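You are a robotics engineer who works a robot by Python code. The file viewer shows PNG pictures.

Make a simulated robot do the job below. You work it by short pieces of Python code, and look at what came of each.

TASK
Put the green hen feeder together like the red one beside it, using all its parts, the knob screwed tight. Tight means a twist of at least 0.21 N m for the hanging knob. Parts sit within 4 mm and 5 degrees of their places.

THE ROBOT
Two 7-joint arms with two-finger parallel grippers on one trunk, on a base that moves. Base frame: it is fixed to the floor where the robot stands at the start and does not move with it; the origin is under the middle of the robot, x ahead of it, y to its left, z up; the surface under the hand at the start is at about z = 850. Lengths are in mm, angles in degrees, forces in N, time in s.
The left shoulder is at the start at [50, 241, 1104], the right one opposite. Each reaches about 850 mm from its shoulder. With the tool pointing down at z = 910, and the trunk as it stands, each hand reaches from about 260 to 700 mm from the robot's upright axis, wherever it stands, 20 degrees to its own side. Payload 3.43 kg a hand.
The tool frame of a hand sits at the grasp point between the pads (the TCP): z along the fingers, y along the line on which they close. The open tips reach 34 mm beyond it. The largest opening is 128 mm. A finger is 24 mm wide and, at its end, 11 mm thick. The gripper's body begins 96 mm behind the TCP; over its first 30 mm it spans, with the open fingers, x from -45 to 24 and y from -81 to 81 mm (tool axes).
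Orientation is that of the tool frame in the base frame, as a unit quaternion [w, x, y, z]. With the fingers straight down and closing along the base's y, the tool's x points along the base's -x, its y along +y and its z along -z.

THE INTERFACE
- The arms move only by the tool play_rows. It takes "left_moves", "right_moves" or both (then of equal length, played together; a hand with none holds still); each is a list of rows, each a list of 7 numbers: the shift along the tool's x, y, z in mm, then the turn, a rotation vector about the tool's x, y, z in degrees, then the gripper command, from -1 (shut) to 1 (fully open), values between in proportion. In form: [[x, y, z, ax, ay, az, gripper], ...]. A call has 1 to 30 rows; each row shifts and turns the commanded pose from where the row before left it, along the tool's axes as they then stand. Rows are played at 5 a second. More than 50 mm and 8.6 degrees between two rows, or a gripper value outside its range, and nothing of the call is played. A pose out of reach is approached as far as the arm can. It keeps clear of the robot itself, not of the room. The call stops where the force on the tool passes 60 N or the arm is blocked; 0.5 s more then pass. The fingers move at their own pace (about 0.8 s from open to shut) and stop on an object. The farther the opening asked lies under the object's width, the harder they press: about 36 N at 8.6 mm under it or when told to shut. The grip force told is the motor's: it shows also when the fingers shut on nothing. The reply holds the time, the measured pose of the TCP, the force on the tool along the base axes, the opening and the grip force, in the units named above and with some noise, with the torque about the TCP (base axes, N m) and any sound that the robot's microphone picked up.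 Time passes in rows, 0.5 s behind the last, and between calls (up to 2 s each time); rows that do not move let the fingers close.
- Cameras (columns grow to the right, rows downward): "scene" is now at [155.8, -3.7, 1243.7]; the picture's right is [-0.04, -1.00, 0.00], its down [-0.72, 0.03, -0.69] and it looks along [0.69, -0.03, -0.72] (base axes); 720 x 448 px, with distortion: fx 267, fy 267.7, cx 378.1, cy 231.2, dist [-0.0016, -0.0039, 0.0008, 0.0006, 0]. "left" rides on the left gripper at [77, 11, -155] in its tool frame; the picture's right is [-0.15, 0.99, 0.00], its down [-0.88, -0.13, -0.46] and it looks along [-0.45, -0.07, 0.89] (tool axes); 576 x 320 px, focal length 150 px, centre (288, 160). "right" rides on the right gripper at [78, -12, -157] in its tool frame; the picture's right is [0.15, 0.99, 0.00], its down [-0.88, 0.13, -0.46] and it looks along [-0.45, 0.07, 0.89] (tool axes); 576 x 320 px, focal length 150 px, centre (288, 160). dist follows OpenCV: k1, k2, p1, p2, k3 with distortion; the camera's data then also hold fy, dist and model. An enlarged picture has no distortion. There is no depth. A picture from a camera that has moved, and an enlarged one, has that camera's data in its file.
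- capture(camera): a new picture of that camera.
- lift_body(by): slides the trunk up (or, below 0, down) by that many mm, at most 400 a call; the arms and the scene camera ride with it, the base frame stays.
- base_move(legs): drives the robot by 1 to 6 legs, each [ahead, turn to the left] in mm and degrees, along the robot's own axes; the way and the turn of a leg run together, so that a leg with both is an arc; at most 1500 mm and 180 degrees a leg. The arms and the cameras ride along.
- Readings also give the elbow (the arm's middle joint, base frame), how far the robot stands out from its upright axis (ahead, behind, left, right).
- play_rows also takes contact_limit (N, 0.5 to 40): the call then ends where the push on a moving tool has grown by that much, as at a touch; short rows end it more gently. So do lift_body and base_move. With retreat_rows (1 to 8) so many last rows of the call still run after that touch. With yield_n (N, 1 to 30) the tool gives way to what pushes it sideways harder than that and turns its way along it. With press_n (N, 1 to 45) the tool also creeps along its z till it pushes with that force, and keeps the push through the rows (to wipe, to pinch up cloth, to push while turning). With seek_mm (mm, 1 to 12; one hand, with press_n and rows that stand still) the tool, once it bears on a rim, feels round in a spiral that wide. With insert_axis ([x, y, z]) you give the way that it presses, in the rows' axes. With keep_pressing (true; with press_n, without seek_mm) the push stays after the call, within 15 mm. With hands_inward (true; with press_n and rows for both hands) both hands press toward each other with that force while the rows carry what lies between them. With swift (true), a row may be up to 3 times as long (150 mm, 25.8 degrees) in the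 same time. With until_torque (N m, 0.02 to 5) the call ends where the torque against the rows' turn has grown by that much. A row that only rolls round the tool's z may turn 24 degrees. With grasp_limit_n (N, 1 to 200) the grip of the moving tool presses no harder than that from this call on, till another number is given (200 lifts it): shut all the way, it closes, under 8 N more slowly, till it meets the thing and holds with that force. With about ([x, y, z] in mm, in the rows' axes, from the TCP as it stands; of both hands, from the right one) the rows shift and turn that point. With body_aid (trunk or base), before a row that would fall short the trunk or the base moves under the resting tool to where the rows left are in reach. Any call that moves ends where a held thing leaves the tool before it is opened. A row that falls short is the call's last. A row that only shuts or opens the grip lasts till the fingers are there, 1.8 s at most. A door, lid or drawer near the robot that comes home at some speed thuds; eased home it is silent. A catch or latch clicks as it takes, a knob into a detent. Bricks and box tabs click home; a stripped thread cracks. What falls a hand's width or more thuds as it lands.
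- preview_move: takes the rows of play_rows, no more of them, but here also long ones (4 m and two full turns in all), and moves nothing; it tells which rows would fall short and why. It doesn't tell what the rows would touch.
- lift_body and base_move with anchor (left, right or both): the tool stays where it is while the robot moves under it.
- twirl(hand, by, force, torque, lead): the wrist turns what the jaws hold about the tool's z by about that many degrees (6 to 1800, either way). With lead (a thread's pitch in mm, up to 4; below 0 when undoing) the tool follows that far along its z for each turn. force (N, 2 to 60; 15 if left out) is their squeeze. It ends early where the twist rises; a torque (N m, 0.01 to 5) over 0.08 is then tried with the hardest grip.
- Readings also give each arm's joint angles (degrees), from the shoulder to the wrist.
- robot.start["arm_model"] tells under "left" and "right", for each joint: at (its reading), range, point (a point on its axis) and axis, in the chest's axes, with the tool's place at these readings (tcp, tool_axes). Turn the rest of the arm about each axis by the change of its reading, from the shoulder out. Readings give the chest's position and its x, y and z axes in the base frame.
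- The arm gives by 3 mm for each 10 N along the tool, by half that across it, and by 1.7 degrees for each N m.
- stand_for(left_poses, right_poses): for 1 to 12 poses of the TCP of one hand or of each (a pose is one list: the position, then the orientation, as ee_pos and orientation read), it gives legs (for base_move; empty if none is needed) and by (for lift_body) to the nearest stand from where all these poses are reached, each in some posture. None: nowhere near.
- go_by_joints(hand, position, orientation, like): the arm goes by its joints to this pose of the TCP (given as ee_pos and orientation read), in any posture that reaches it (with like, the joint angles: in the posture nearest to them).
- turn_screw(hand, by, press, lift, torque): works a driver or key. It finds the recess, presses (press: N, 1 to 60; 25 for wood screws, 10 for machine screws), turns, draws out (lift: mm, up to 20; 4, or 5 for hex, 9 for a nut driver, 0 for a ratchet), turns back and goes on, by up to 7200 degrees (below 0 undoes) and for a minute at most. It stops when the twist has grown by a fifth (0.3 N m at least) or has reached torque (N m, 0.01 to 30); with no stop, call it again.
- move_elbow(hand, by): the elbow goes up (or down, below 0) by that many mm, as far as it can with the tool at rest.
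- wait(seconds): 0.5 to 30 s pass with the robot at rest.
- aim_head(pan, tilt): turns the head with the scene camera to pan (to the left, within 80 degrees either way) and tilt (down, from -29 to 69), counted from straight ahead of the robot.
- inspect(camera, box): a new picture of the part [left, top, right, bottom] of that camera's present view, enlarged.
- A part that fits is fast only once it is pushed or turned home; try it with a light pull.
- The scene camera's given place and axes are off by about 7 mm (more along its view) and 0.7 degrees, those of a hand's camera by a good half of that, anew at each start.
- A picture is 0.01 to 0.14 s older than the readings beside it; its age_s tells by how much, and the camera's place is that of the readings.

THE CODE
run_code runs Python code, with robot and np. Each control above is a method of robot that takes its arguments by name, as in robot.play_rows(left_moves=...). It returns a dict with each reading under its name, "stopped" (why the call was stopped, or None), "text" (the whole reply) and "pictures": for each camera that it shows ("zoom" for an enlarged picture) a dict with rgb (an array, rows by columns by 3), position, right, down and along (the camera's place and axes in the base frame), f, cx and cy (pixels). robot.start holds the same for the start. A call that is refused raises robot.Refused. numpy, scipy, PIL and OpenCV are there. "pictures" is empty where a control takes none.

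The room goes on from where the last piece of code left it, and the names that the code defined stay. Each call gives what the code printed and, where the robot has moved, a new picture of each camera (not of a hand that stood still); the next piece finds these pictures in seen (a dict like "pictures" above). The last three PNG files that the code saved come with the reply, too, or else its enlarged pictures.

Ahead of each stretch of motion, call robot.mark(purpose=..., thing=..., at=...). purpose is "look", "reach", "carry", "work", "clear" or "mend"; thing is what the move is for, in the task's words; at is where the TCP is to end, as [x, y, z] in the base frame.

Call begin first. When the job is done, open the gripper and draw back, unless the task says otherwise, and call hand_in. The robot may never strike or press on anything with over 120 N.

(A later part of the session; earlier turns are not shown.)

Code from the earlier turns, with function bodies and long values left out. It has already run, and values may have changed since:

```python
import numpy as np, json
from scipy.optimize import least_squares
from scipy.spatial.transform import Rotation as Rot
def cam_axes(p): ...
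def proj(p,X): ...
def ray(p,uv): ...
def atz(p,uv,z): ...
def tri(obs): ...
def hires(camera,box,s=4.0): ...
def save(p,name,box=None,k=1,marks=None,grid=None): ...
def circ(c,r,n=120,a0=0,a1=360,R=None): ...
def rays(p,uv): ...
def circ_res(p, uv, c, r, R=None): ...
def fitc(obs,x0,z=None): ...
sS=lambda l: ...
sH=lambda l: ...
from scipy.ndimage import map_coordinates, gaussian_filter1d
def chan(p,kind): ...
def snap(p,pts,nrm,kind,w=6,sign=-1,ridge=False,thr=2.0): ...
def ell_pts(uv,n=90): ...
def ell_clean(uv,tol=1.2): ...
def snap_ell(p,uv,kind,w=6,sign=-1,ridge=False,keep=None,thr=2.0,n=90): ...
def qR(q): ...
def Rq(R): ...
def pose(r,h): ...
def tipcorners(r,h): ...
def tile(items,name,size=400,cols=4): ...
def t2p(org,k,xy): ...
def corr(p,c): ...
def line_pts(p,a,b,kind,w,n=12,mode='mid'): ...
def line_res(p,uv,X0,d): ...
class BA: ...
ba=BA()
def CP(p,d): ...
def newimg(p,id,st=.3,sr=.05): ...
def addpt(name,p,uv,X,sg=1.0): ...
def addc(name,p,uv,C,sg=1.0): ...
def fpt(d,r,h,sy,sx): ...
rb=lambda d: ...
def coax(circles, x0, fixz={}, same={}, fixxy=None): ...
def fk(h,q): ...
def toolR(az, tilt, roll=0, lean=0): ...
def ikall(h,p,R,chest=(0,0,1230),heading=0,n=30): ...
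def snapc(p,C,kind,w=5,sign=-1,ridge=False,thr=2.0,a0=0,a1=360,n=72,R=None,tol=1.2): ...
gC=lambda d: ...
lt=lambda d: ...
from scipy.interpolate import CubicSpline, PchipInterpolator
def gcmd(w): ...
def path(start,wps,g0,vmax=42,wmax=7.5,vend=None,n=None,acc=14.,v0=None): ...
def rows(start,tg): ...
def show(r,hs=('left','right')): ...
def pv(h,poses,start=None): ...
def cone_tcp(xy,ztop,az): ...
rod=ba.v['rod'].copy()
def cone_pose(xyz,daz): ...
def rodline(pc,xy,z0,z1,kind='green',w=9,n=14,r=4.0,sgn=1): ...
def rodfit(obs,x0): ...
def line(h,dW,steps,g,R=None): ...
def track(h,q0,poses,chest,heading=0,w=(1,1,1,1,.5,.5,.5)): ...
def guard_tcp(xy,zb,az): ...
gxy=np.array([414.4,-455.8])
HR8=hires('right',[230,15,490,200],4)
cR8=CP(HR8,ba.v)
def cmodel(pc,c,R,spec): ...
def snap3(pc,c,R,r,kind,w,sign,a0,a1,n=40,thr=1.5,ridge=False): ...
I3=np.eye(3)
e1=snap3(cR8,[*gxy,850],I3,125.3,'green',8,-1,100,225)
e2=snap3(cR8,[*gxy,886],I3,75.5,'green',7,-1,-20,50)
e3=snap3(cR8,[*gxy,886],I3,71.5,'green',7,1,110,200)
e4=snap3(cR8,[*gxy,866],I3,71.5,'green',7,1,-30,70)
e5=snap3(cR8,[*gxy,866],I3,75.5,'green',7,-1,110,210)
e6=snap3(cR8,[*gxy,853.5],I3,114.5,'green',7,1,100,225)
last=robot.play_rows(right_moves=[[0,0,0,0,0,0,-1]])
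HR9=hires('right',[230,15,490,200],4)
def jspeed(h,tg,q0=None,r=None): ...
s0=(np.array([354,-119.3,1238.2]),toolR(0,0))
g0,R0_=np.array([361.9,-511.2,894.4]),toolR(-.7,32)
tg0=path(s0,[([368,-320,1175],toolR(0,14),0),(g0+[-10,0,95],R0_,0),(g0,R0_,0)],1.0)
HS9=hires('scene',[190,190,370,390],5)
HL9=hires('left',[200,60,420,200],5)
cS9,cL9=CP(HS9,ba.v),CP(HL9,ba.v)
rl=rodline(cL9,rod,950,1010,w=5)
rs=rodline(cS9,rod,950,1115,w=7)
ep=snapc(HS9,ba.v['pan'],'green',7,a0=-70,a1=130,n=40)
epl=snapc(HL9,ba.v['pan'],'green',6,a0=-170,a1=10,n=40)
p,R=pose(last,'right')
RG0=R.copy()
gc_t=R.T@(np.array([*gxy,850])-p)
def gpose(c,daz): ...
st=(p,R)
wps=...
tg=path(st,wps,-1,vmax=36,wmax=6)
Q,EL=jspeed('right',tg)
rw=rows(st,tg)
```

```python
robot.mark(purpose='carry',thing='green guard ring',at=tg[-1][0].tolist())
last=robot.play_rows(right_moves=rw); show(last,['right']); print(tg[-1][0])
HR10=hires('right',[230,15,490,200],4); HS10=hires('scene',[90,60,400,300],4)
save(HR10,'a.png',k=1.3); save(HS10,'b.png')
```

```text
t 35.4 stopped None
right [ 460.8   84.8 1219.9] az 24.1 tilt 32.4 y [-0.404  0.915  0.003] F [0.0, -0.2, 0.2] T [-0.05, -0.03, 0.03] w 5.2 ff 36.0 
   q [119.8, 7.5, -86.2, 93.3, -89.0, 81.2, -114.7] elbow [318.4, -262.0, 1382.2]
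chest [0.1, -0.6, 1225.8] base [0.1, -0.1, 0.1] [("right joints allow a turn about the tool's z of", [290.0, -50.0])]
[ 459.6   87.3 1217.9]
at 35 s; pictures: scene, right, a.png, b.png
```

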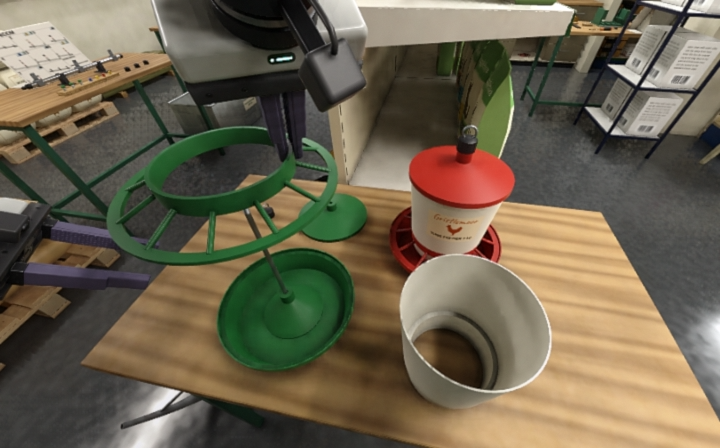

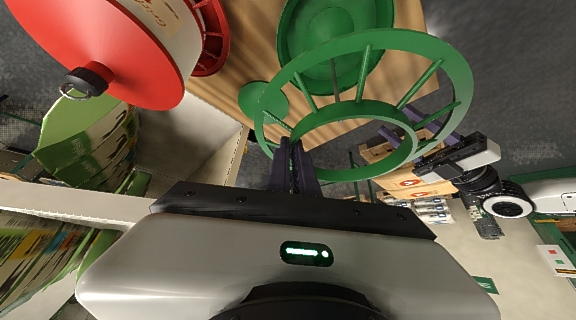

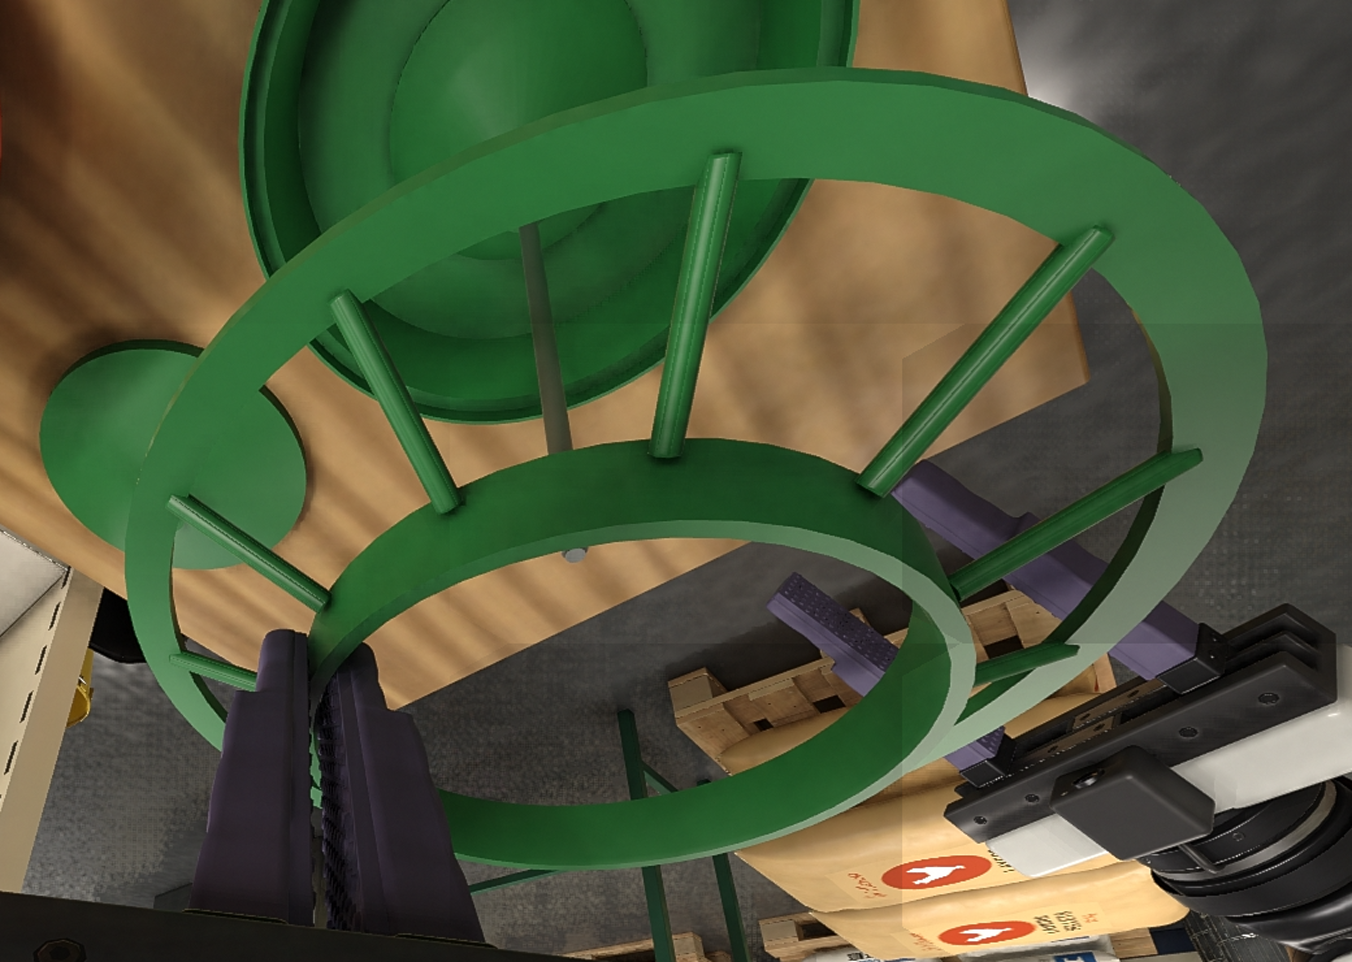

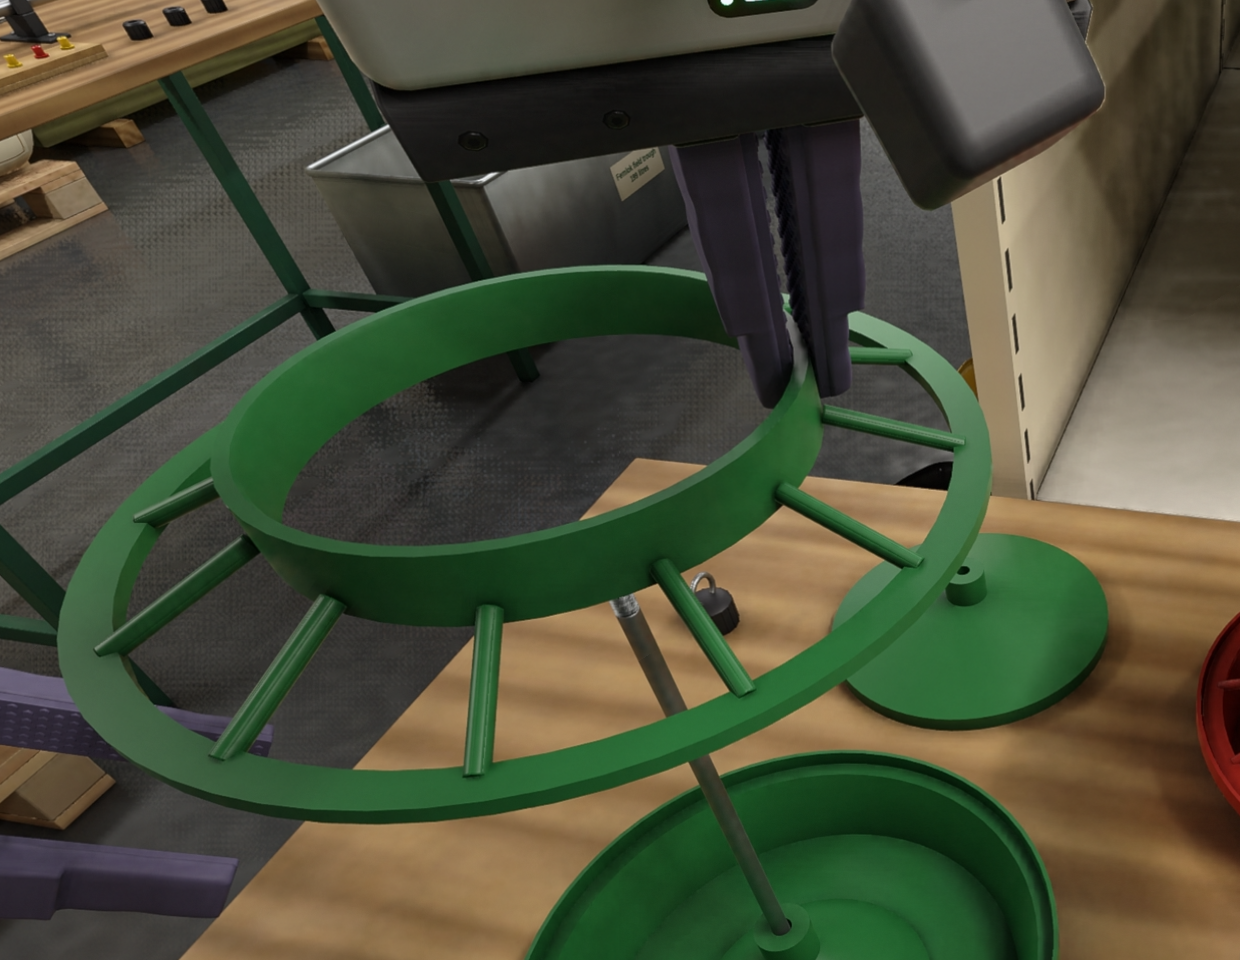

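```python
def snapg(pc,P,N,w,thr=1.5):
    im=pc['rgb'].astype(np.float32); s=np.arange(-w-3,w+3.01,.25); out=[]; h,wd=im.shape[:2]
    for q,n in zip(P,N):
        if not(w+6<q[0]<wd-w-6 and w+6<q[1]<h-w-6): continue
        t=np.array([-n[1],n[0]])
        pr=np.stack([np.mean([map_coordinates(im[...,k],[q[1]+s*n[1]+j*t[1],q[0]+s*n[0]+j*t[0]],order=1) for j in(-2,-1,0,1,2)],0) for k in range(3)])
        g=np.linalg.norm(gaussian_filter1d(pr,3,axis=1,order=1),axis=0)*4; g[np.abs(s)>w]=0
        i=int(np.argmax(g))
        if g[i]>thr and abs(s[i])<w-.3: out.append(q+s[i]*n)
    return np.array(out).reshape(-1,2)
def densify(pc,uv,w=3,n=4):
    uv=np.array(uv,float); s=np.r_[0,np.cumsum(np.linalg.norm(np.diff(uv,axis=0),axis=1))]
    cs=CubicSpline(s,uv); u=np.linspace(0,s[-1],n*(len(uv)-1)+1); T=cs(u,1);T/=np.linalg.norm(T,axis=1)[:,None]
    return snapg(pc,cs(u),np.stack([-T[:,1],T[:,0]],1),w)
def tiltR(t): return Rot.from_rotvec(np.radians([t[0],t[1],0])).as_matrix()
def rigidfit(obs,geo,c0,freegeo=(),prior=1e-3,tprior=1e-3):
    # obs: (camera, uv, zname, rname); geo: dict
    names=list(freegeo); x0=np.r_[c0,0,0,[geo[n] for n in names]]
    def f(x):
        g=dict(geo); g.update(zip(names,x[5:])); R=tiltR(x[3:5])
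        return np.concatenate([circ_res(pc,uv,x[:3]+R[:,2]*g[z],g[r],R) for pc,uv,z,r in obs]+[prior*(x-x0),tprior*x[3:5]])
    s=least_squares(f,x0,loss='cauchy',f_scale=1.5); x=s.x; g=dict(geo); g.update(zip(names,x[5:]))
    print('c',np.round(x[:3],2).tolist(),'tilt',np.round(x[3:5],2).tolist(),{n:round(g[n],1) for n in names},'med %.2f'%np.median(np.abs(s.fun)))
    return x[:3],tiltR(x[3:5]),g
newimg(HR10,'R10',.5,.08); newimg(HS10,'S10',.5); cR10,cS10=CP(HR10,ba.v),CP(HS10,ba.v)
k=1/1.3
GR=dict(
 ob=np.array([(200,354),(260,286),(400,184),(550,119),(700,79),(850,68),(1000,89),(1100,127)])*k,
 ot=np.array([(1200,208),(1248,280),(1267,370),(1248,468),(1195,560),(1120,640)])*k,
 it=np.array([(215,440),(300,351),(430,265),(560,215),(800,179),(930,193),(1030,231)])*k,
 ci=np.array([(400,613),(480,576),(640,540),(740,539),(830,559),(900,592)])*k,
 co=np.array([(470,862),(560,868),(700,853),(800,822),(900,769)])*k,
 cb=np.array([(380,544),(500,474),(600,445),(750,440),(830,461)])*k)
GS=dict(
 ob=np.array([(100,738),(180,790),(280,817),(380,825),(550,805),(700,762),(830,693),(930,606)]),
 it=np.array([(150,710),(280,763),(400,770),(560,752),(680,714),(820,645),(880,598)]),
 co=np.array([(240,401),(330,333),(450,285),(600,265),(690,272)]),
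 cb=np.array([(290,584),(380,620),(440,626),(560,611),(700,560),(760,519)]))
geo=dict(z0=0,zt=3.5,zc=36.,zb=16.,ro=125.5,ri=114.5,rco=75.5,rci=71.5)
key=dict(ob=('z0','ro'),ot=('zt','ro'),it=('zt','ri'),ci=('zc','rci'),co=('zc','rco'),cb=('zb','rco'))
oR=[(cR10,densify(cR10,GR[n],4),*key[n]) for n in GR]; oS=[(cS10,densify(cS10,GS[n],5),*key[n]) for n in GS]
p,R=pose(last,'right'); print('kin',p+R@gc_t)
gc,gRr,geo=rigidfit(oR+oS,geo,p+R@gc_t,('zc','zb','ro','ri','rco','rci','zt'))
rigidfit(oR,geo,gc);rigidfit(oS,geo,gc)
rr_=rodline(cR10,rod,1040,1095,w=6); rs=rodline(cS10,rod,950,1030,w=7); print(rodfit([(cR10,rr_),(cS10,rs)],rod[:2]))
save(HR10,'a.png',k=1.3,marks=[(o[1],(255,0,0)) for o in oR]+[(rr_[:,:2],(0,255,255))]);save(HS10,'b.png',marks=[(o[1],(255,0,0)) for o in oS]+[(rs[:,:2],(0,255,255))])
```

```text
kin [ 440.1  157.6 1172.4]
c [441.61, 161.79, 1171.29] tilt [1.64, 0.54] {'zc': np.float64(36.5), 'zb': np.float64(11.1), 'ro': np.float64(127.5), 'ri': np.float64(115.4), 'rco': np.float64(74.1), 'rci': np.float64(72.1), 'zt': np.float64(4.5)} med 0.64
c [441.58, 161.76, 1171.45] tilt [1.55, 0.47] {} med 0.34
c [443.43, 160.35, 1170.74] tilt [1.18, -0.1] {} med 0.30
(array([438.4, 159.3]), np.float64(0.17161557717664722))
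at 35 s; pictures: a.png, b.png
```

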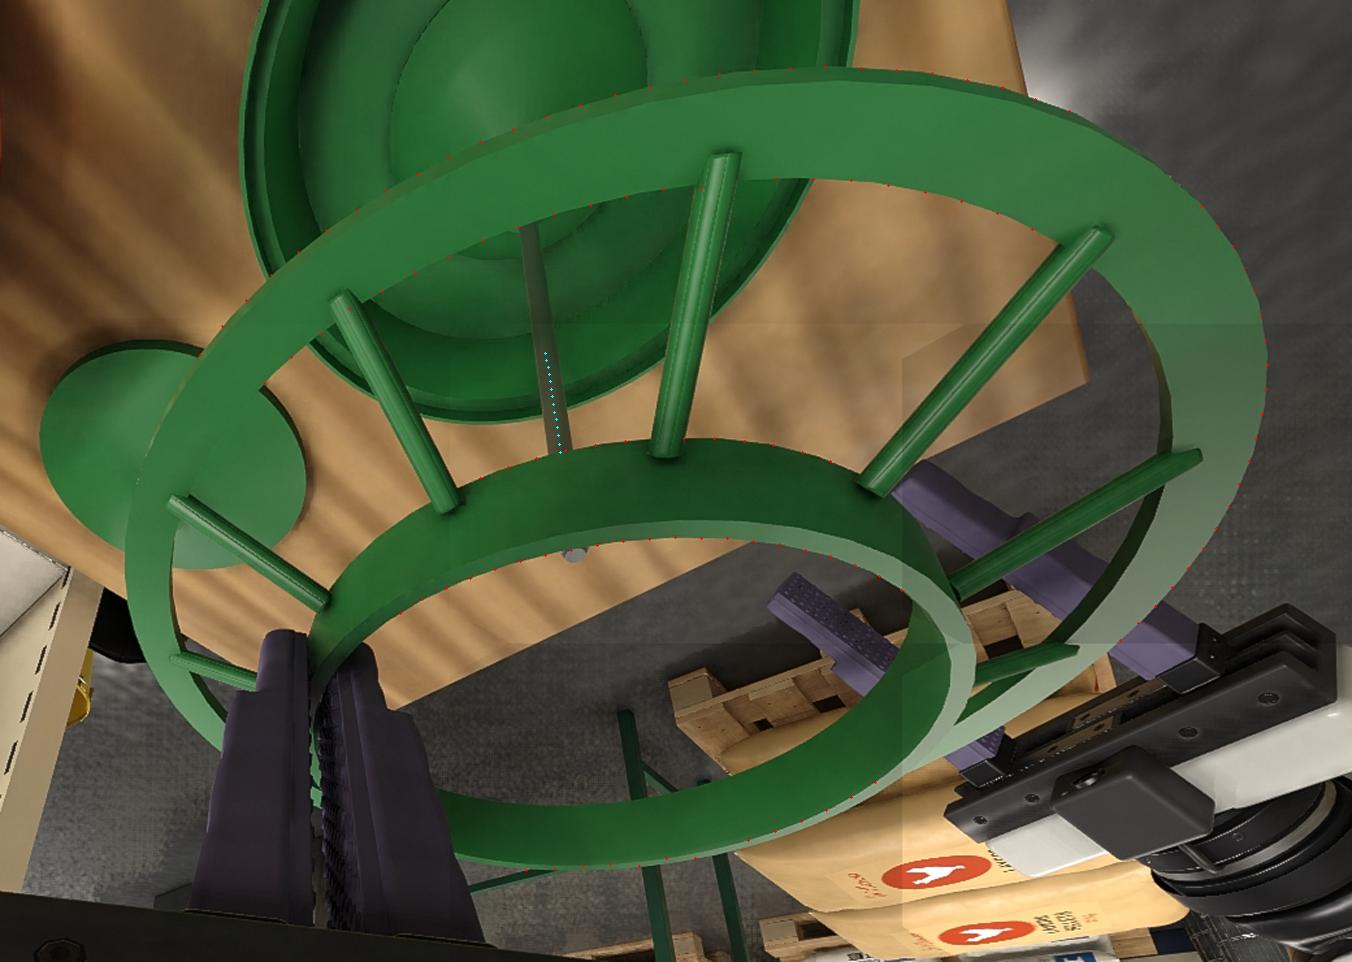

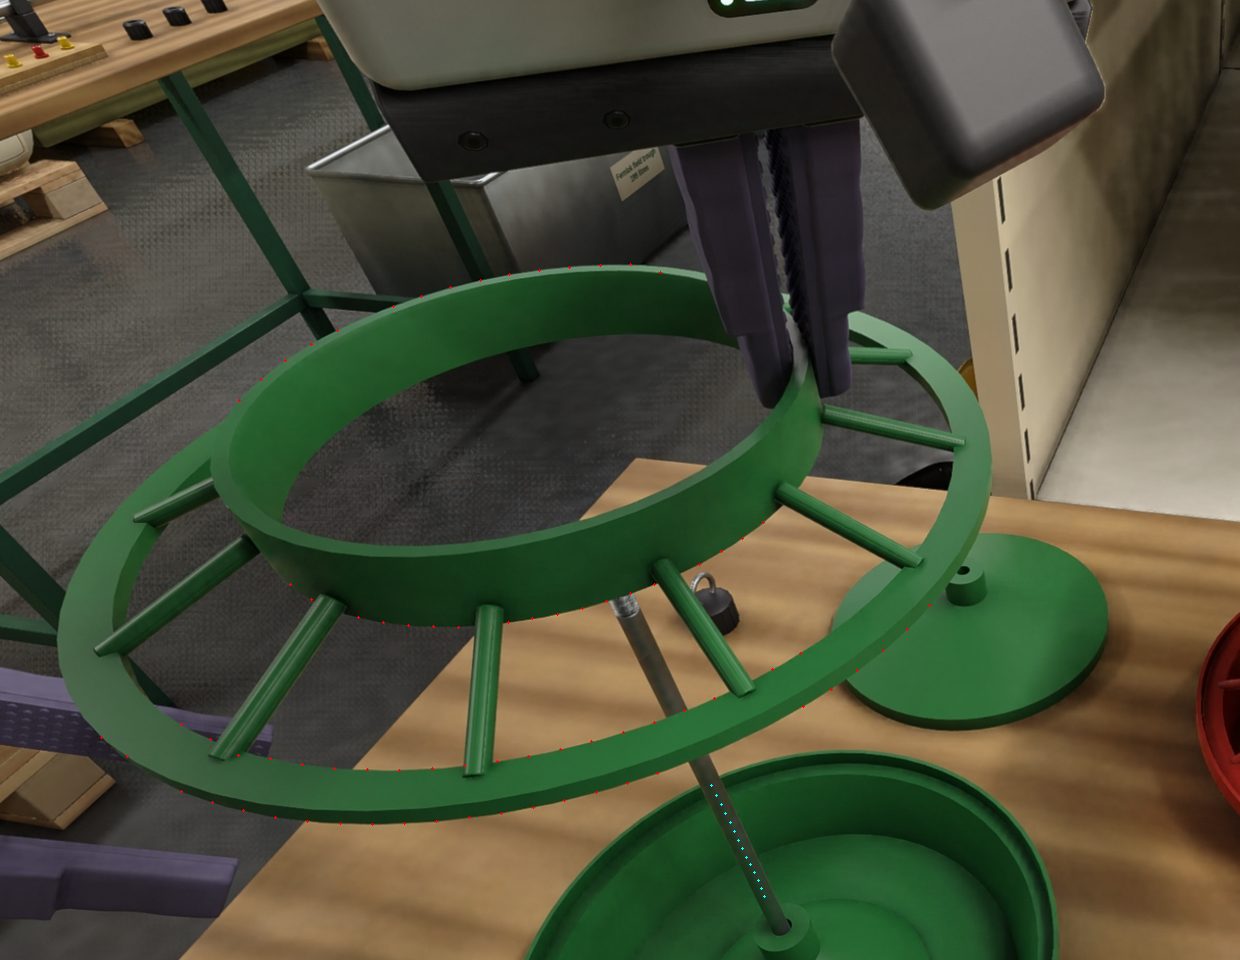

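```python
geo.update(ro=125.7)
gc,gRr,geo=rigidfit(oR+oS,geo,gc,('zc','zb','ri','rco','rci','zt'))
p,R=pose(last,'right'); gc_t=R.T@(gc-p); Rlev=gRr.T@R
st=(p,R)
tgt=np.array([439.0,159.8,914.]); pe=tgt-Rlev@gc_t
tg=path(st,[(pe+[0,0,150],Rlev,-1),(pe,Rlev,-1)],-1,vmax=30,acc=12); print(len(tg))
Q,EL=jspeed('right',tg); print(Q[-1],EL[-1])
rw=rows(st,tg); print(robot.preview_move(right_moves=rw)['text'])
robot.mark(purpose='carry',thing='green guard ring',at=(pe-[0,0,21]).tolist())
last=robot.play_rows(right_moves=rw); show(last,['right']); print(pe)
HR11=hires('right',[230,15,490,200],4); HS11=hires('scene',[200,220,380,390],6); HL11=hires('left',[205,65,335,160],6)
save(HR11,'a.png',k=1.3); save(HS11,'b.png'); save(HL11,'c.png',k=1.5)
```

```text
c [439.79, 161.41, 1170.51] tilt [2.05, 1.01] {'zc': np.float64(38.6), 'zb': np.float64(12.2), 'ri': np.float64(113.7), 'rco': np.float64(73.1), 'rci': np.float64(71.8), 'zt': np.float64(4.7)} med 0.62
12
[  98.2    3.8 -108.6  103.6 -120.8   66.9  -93.7] [ 358.9 -243.  1263.7]
every row is in reach
t 38.0 stopped None
right [456.1  87.4 967. ] az 20.4 tilt 32.2 y [-0.402  0.915 -0.036] F [0.1, 0.0, -0.4] T [-0.06, -0.02, -0.03] w 5.2 ff 36.0 
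   q [99.5, 3.0, -109.7, 103.5, -119.6, 65.9, -92.8] elbow [354.6, -239.0, 1271.3]
chest [0.2, -0.3, 1226.3] base [0.1, -0.1, 0.1] [("right joints allow a turn about the tool's z of", [310.0, -90.0])]
[459.1  85.  966.5]
at 38 s; pictures: scene, right, a.png, b.png, c.png
```

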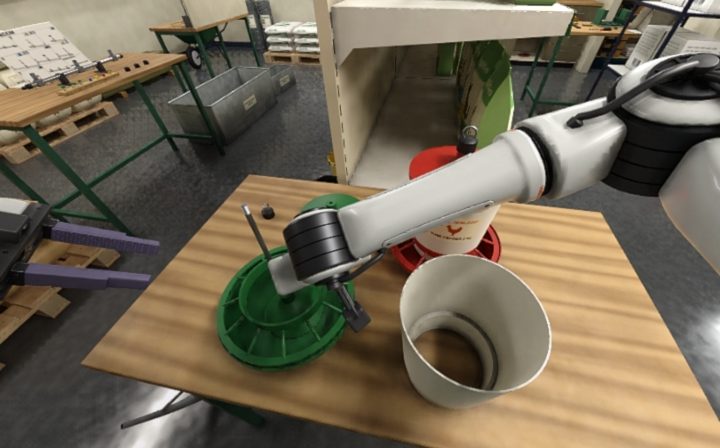

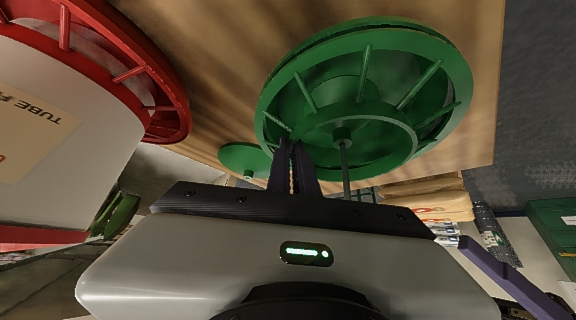

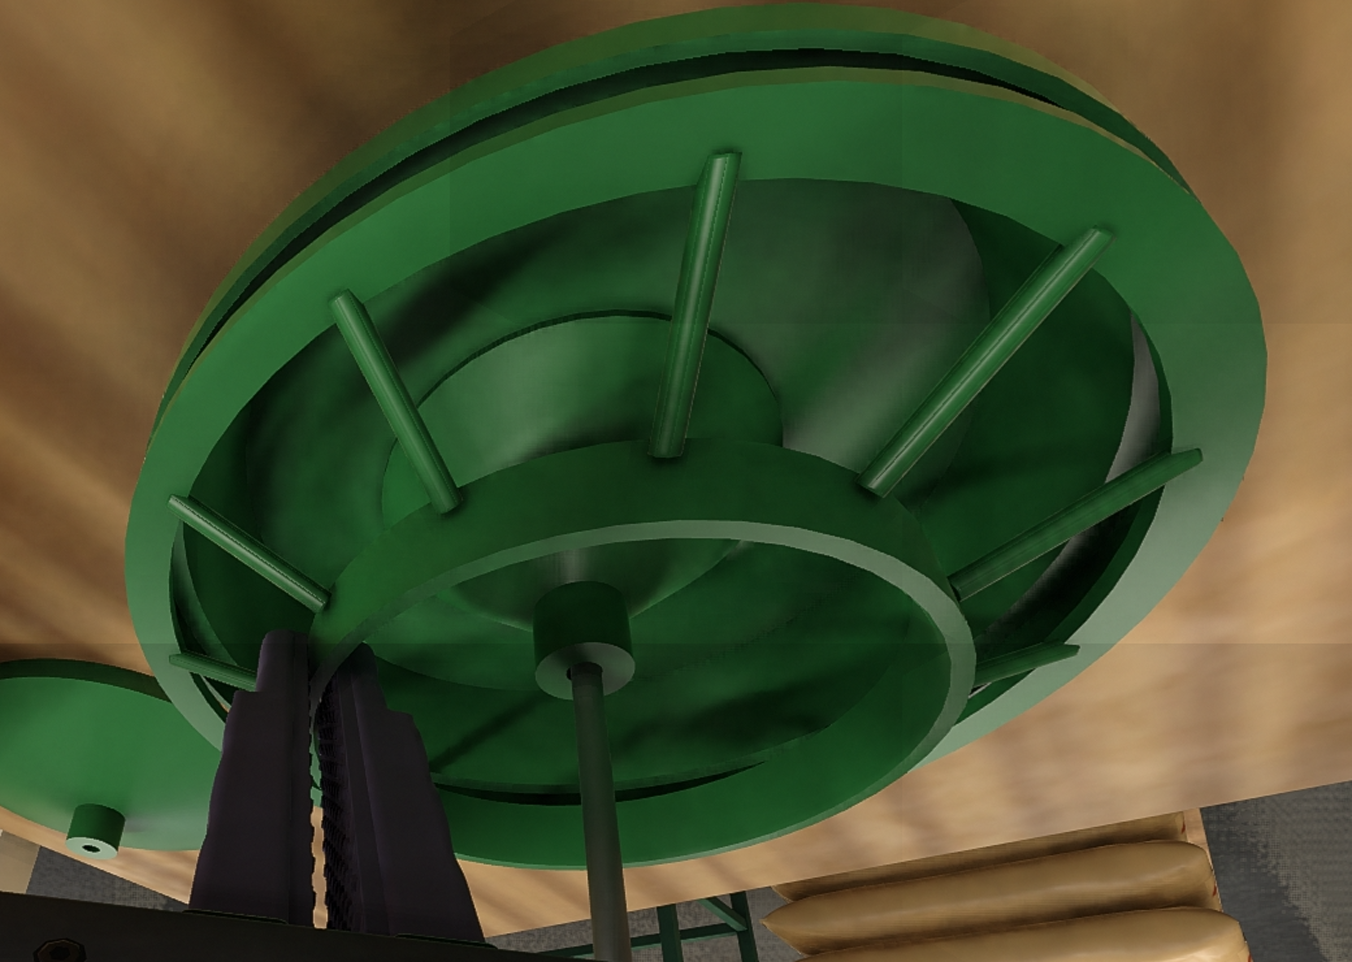

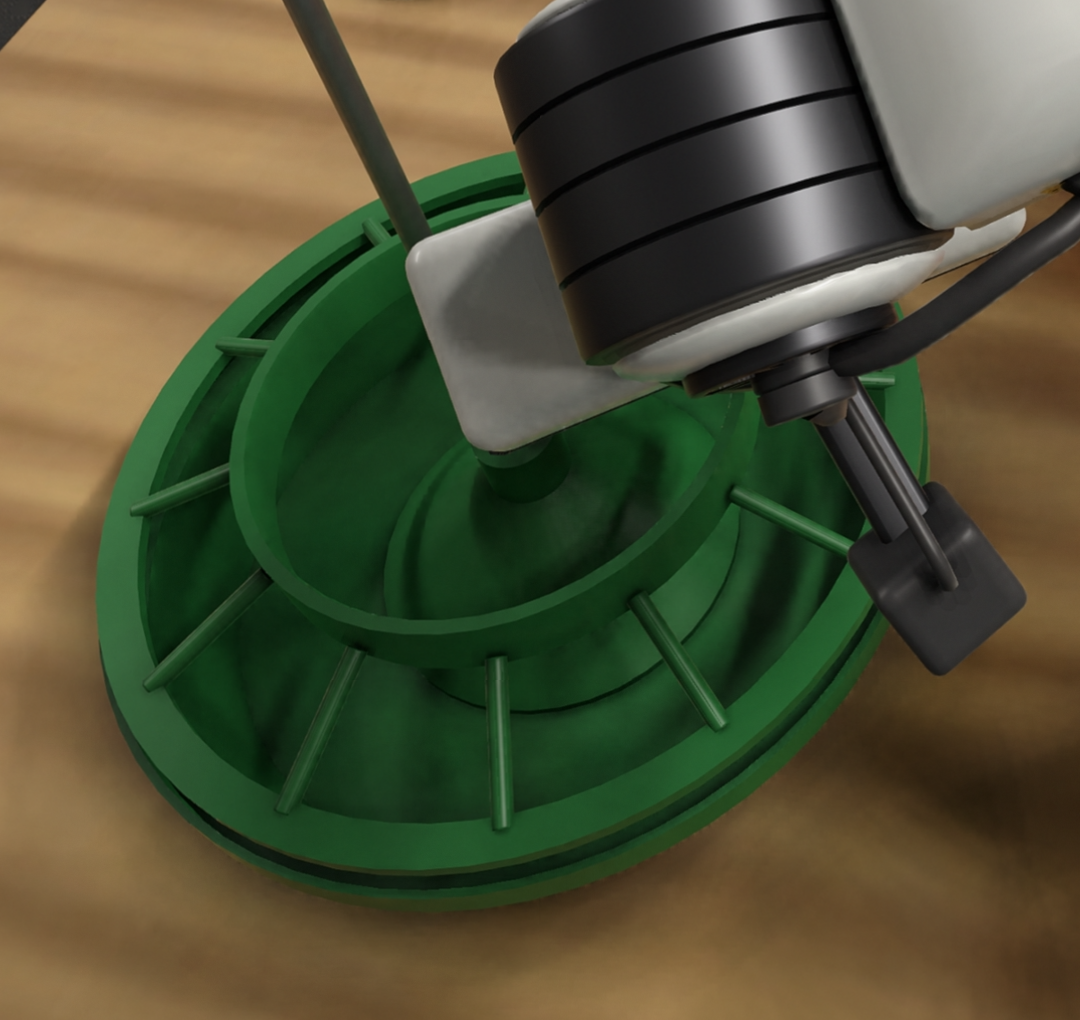

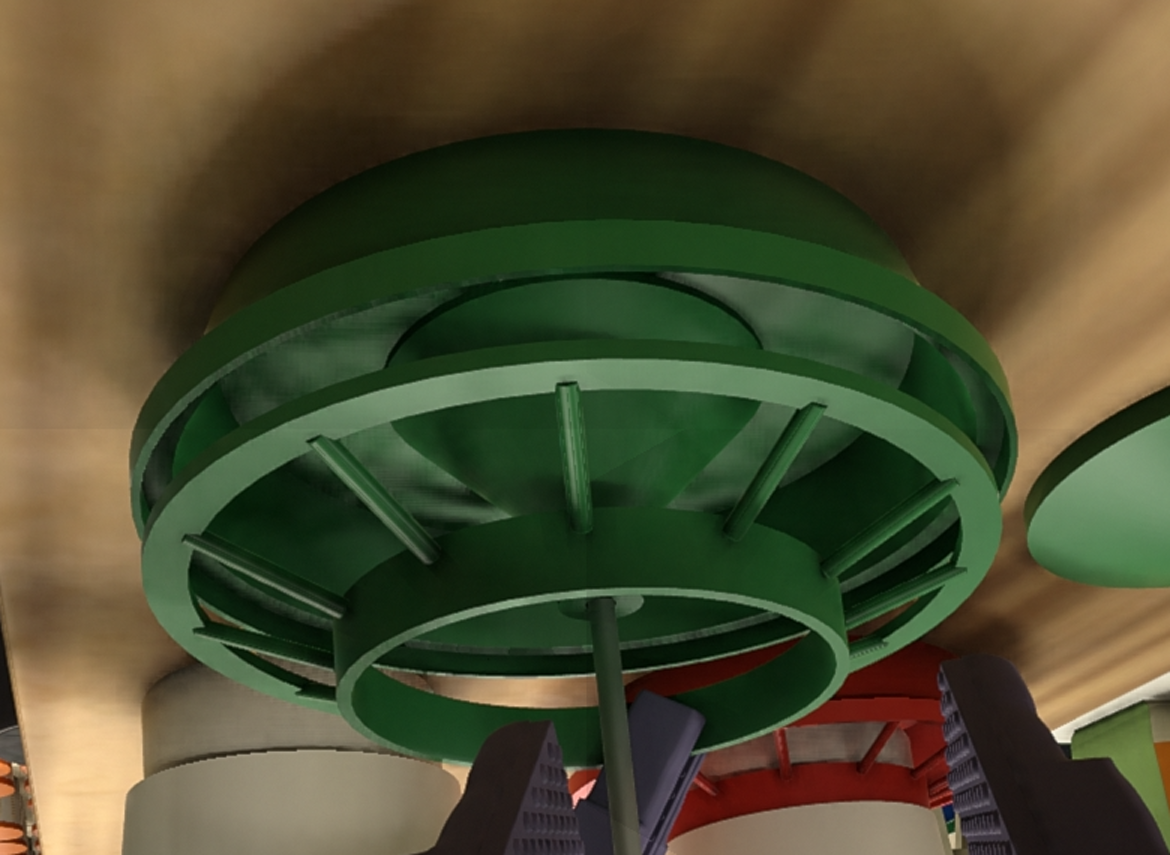

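```python
newimg(HR11,'R11',.5,.08); newimg(HS11,'S11',.5); newimg(HL11,'L11',.5,.08); cR11,cS11,cL11=[CP(p,ba.v) for p in(HR11,HS11,HL11)]
oR=[(cR11,densify(cR11,GR[n],3),*key[n]) for n in GR if n!='cb']
oR.append((cR11,densify(cR11,np.array([(340,648),(400,594),(500,550),(650,521),(780,526),(880,560),(950,610),(975,680),(950,730)])/1.3,3),'zc','rco'))
GS=dict(ot=np.array([(490,159),(400,190),(300,250),(200,346),(130,450),(97,580),(112,690),(200,800),(320,857),(430,870),(600,832),(740,745),(840,628)]),
 it=np.array([(200,385),(160,455),(138,580),(160,690),(240,775),(350,817),(440,824),(600,789),(700,728),(800,625)]),
 co=np.array([(390,245),(300,308),(250,380),(230,470),(255,555),(330,615),(430,634),(540,615),(640,563)]))
oS=[(cS11,densify(cS11,GS[n],4),*key[n]) for n in GS]
GL=dict(ot=np.array([(330,711),(230,674),(160,620),(142,570),(180,498),(280,425),(420,378),(590,359),(750,372),(880,412),(970,468),(1002,530),(965,600),(900,643)])/1.5,
 ob=np.array([(200,452),(300,398),(430,359),(590,340),(750,353),(880,393),(950,433)])/1.5,
 co=np.array([(450,761),(370,732),(336,695),(380,642),(480,605),(620,588),(740,597),(820,625),(850,665),(810,710),(730,742)])/1.5)
oL=[(cL11,densify(cL11,GL[n],3),*key[n]) for n in GL]
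p,R=pose(last,'right'); print('kin',p+R@gc_t)
gc,gRr,geo=rigidfit(oR+oS+oL,geo,p+R@gc_t,('zc','ro','ri','rco','rci','zt'))
for o in(oR,oS,oL): rigidfit(o,geo,gc)
# pan rim
pg_=dict(z0=0,zl=-11.,ro=129.5,ri=127.3)
pR=[(cR11,densify(cR11,np.array([(300,195),(450,93),(600,35),(800,3),(950,20),(1080,78)])/1.3,4),'zl','ro'),
    (cR11,densify(cR11,np.array([(230,312),(330,222),(450,147),(600,84),(800,49),(950,62),(1040,96)])/1.3,3),'z0','ri')]
pS=[(cS11,densify(cS11,np.array([(200,823),(300,875),(430,889),(560,865),(700,795),(800,710),(860,632)]),3),'z0','ri'),
    (cS11,densify(cS11,np.array([(250,866),(340,899),(440,910),(600,876),(750,790),(850,684)]),4),'zl','ro')]
pL=[(cL11,densify(cL11,np.array([(133,440),(180,355),(300,281),(450,235),(620,219),(800,240),(930,291),(1000,370)])/1.5,3),'zl','ro'),
    (cL11,densify(cL11,np.array([(137,520),(131,480),(150,435),(220,370),(330,312),(480,274),(620,265),(800,285),(930,335),(1000,395),(1017,445),(1005,490)])/1.5,2.5),'z0','ro')]
pc_,pRr,pg_=rigidfit(pR+pS+pL,pg_,[439,160,900],('zl','ro','ri'),tprior=100)
for o in(pR,pS,pL): rigidfit(o,pg_,pc_,tprior=100)
rr_=rodline(cR11,rod,935,985,w=7); rs=rodline(cS11,rod,1010,1090,w=7); rl=rodline(cL11,rod,940,985,w=6);print(rodfit([(cR11,rr_),(cS11,rs),(cL11,rl)],rod[:2]),rodfit([(cR11,rr_),(cL11,rl)],rod[:2]))
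save(HR11,'a.png',k=1.2,marks=[(o[1],(255,0,0)) for o in oR]+[(o[1],(255,255,0)) for o in pR]+[(rr_[:,:2],(0,255,255))]);save(HS11,'b.png',marks=[(o[1],(255,0,0)) for o in oS]+[(o[1],(255,255,0)) for o in pS]);save(HL11,'c.png',k=1.5,marks=[(o[1],(255,0,0)) for o in oL]+[(o[1],(255,255,0)) for o in pL]+[(rl[:,:2],(0,255,255))])
```

```text
kin [435.8 162.2 914.6]
c [436.08, 156.01, 917.3] tilt [-1.09, -0.44] {'zc': np.float64(35.7), 'ro': np.float64(124.9), 'ri': np.float64(113.4), 'rco': np.float64(75.5), 'rci': np.float64(71.4), 'zt': np.float64(4.8)} med 0.40
c [436.14, 155.9, 917.27] tilt [-1.09, -0.32] {} med 0.26
c [435.18, 155.37, 918.24] tilt [-1.2, -0.56] {} med 0.16
c [436.67, 156.81, 917.75] tilt [-1.04, -0.67] {} med 0.23
c [438.8, 160.03, 902.89] tilt [0.0, -0.0] {'zl': np.float64(-11.2), 'ro': np.float64(129.3), 'ri': np.float64(126.9)} med 0.79
c [439.05, 160.55, 901.2] tilt [-0.0, -0.0] {} med 0.47
c [439.42, 160.61, 899.09] tilt [-0.0, -0.0] {} med 0.23
c [439.43, 158.9, 901.96] tilt [-0.0, -0.0] {} med 0.32
(array([439.3, 160.1]), np.float64(0.12404714322878263)) (array([439.3, 160. ]), np.float64(0.1971151294257134))
at 38 s; pictures: a.png, b.png, c.png
```

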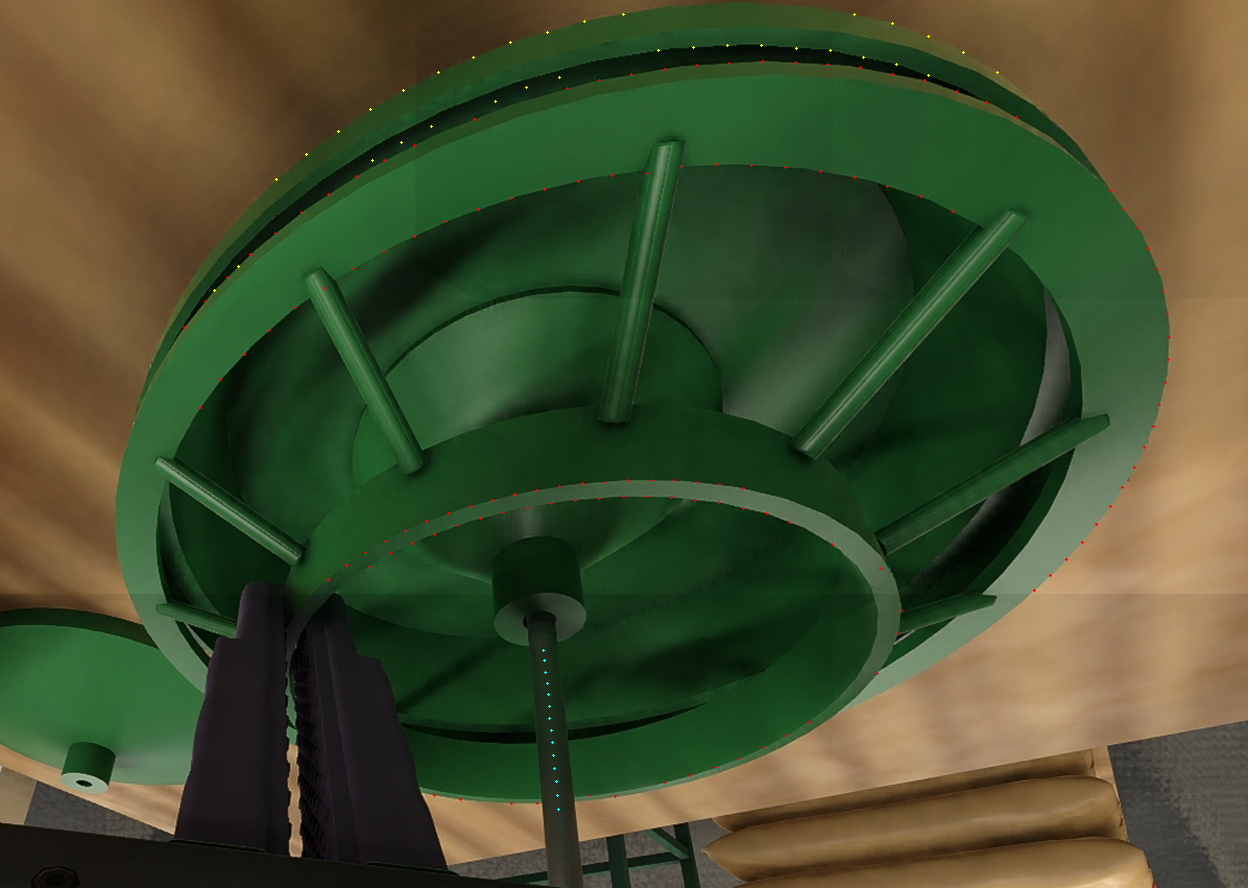

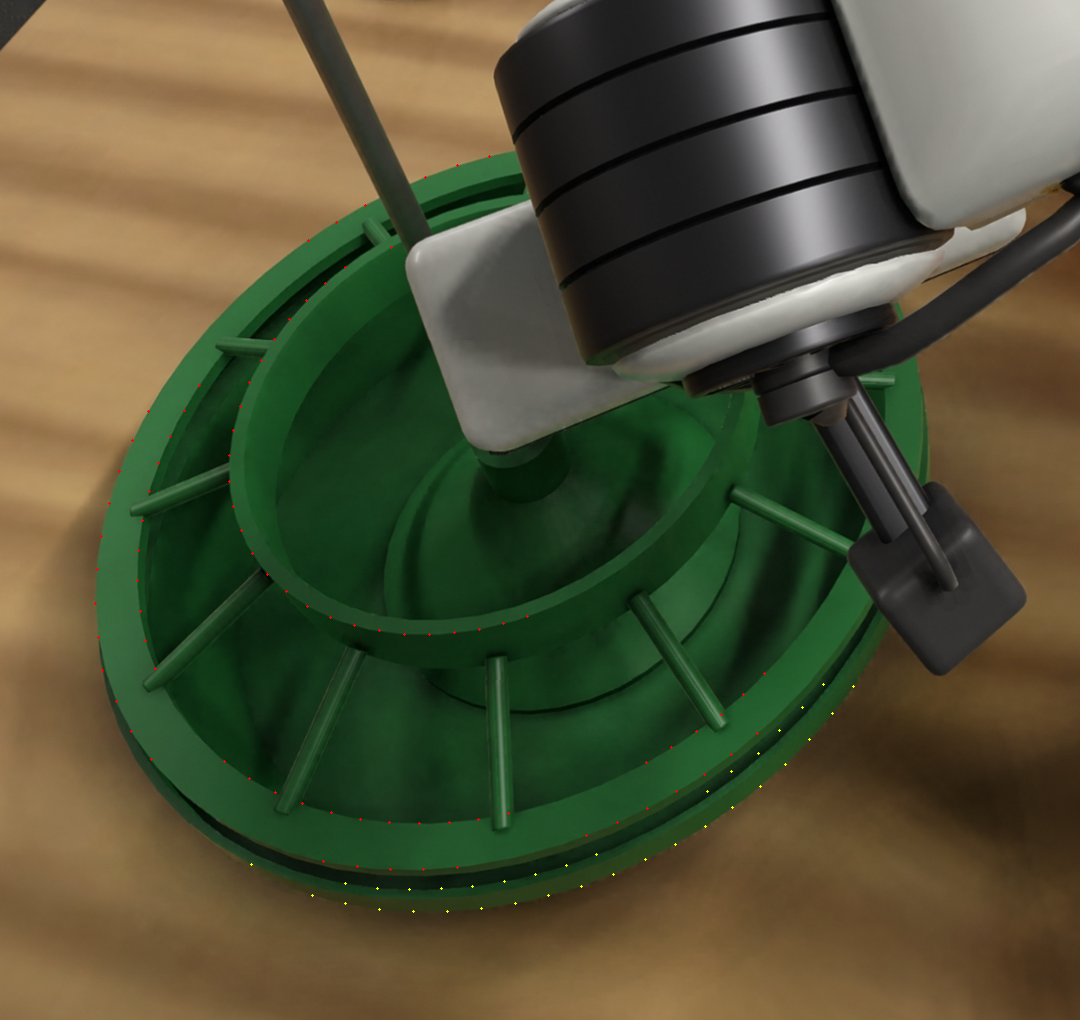

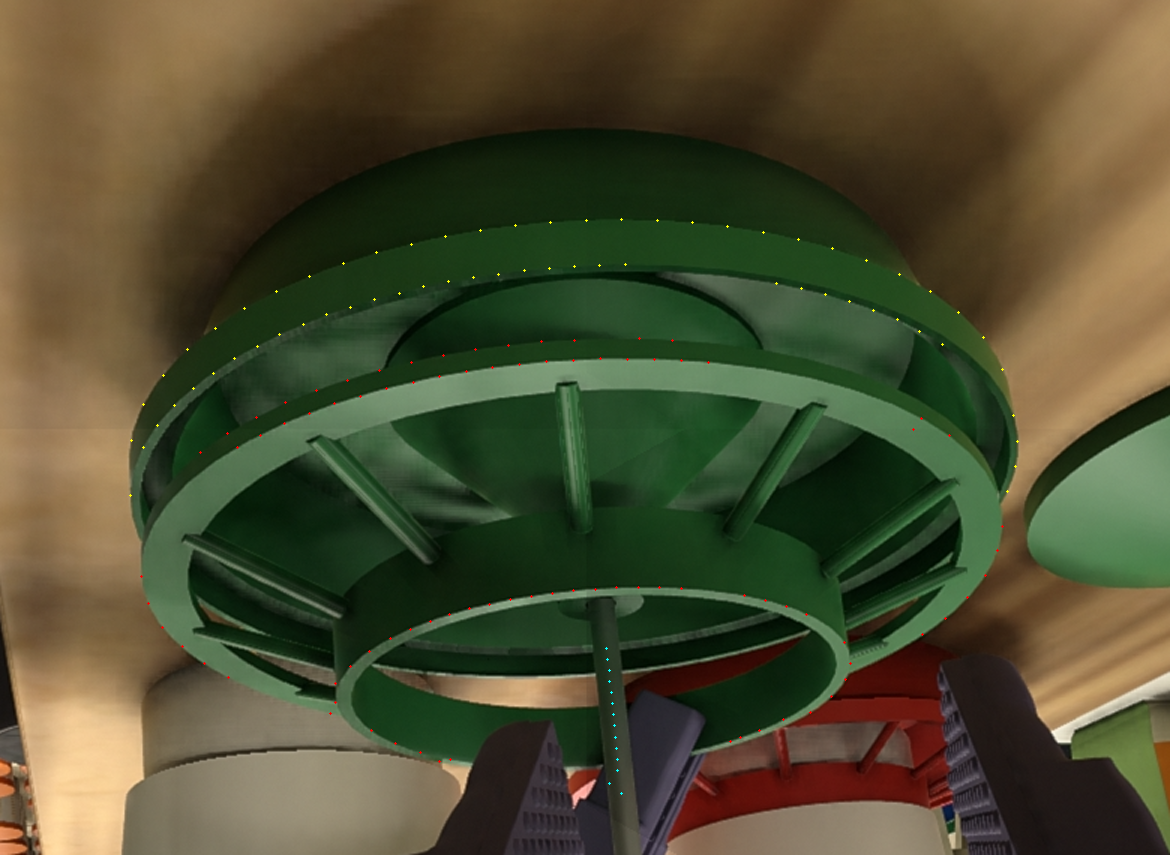

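```python
gc,gRr,_=rigidfit(oR+oS+oL,geo,gc)
p,R=pose(last,'right'); gc_t=R.T@(gc-p); Rlev=gRr.T@R
tg=[(np.array([439.2,160.0,z])-Rlev@gc_t,Rlev,-1) for z in(912,906,902,899,896.5,894.5,892.5,890.5,888.5)]
rw=rows((p,R),tg); print(np.array(rw)[:2])
robot.mark(purpose='carry',thing='green guard ring',at=tg[-3][0].tolist())
last=robot.play_rows(right_moves=rw,contact_limit=3); show(last,['right'])
p,R=pose(last,'right'); print(p+R@gc_t)
HR12=hires('right',[230,15,490,200],4); HS12=hires('scene',[200,220,380,390],6); HL12=hires('left',[205,65,335,160],6)
save(HR12,'a.png',k=1.2); save(HS12,'b.png'); save(HL12,'c.png',k=1.5)
```

```text
c [436.08, 156.01, 917.3] tilt [-1.09, -0.44] {} med 0.41
[[-0.2  1.6  8.  -1.  -0.   0.6 -1. ]
 [ 3.2  0.1  5.1  0.   0.   0.  -1. ]]
t 40.5 stopped stopped in row 9 (right hand): the force on the tool changed by as much as was asked; the commanded pose now lies on the row's line, as far along as the tool got
right [460.5  89.4 939.9] az 22.7 tilt 32.1 y [-0.405  0.914 -0.013] F [-0.2, 0.2, -0.7] T [-0.04, 0.03, -0.01] w 5.2 ff 35.9 
   q [96.3, 2.7, -111.6, 101.4, -122.7, 63.2, -92.1] elbow [357.9, -235.9, 1252.7]
chest [0.1, -0.3, 1226.3] base [0.1, -0.1, 0.1] [("right joints allow a turn about the tool's z of", [300.0, -90.0]), ('stopped in row 9 (right hand)', "the force on the tool changed by as much as was asked; the commanded pose now lies on the row's line, as far along as the tool got")]
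[439.8 158.9 891.8]
at 40 s; pictures: scene, right, a.png, b.png, c.png
```

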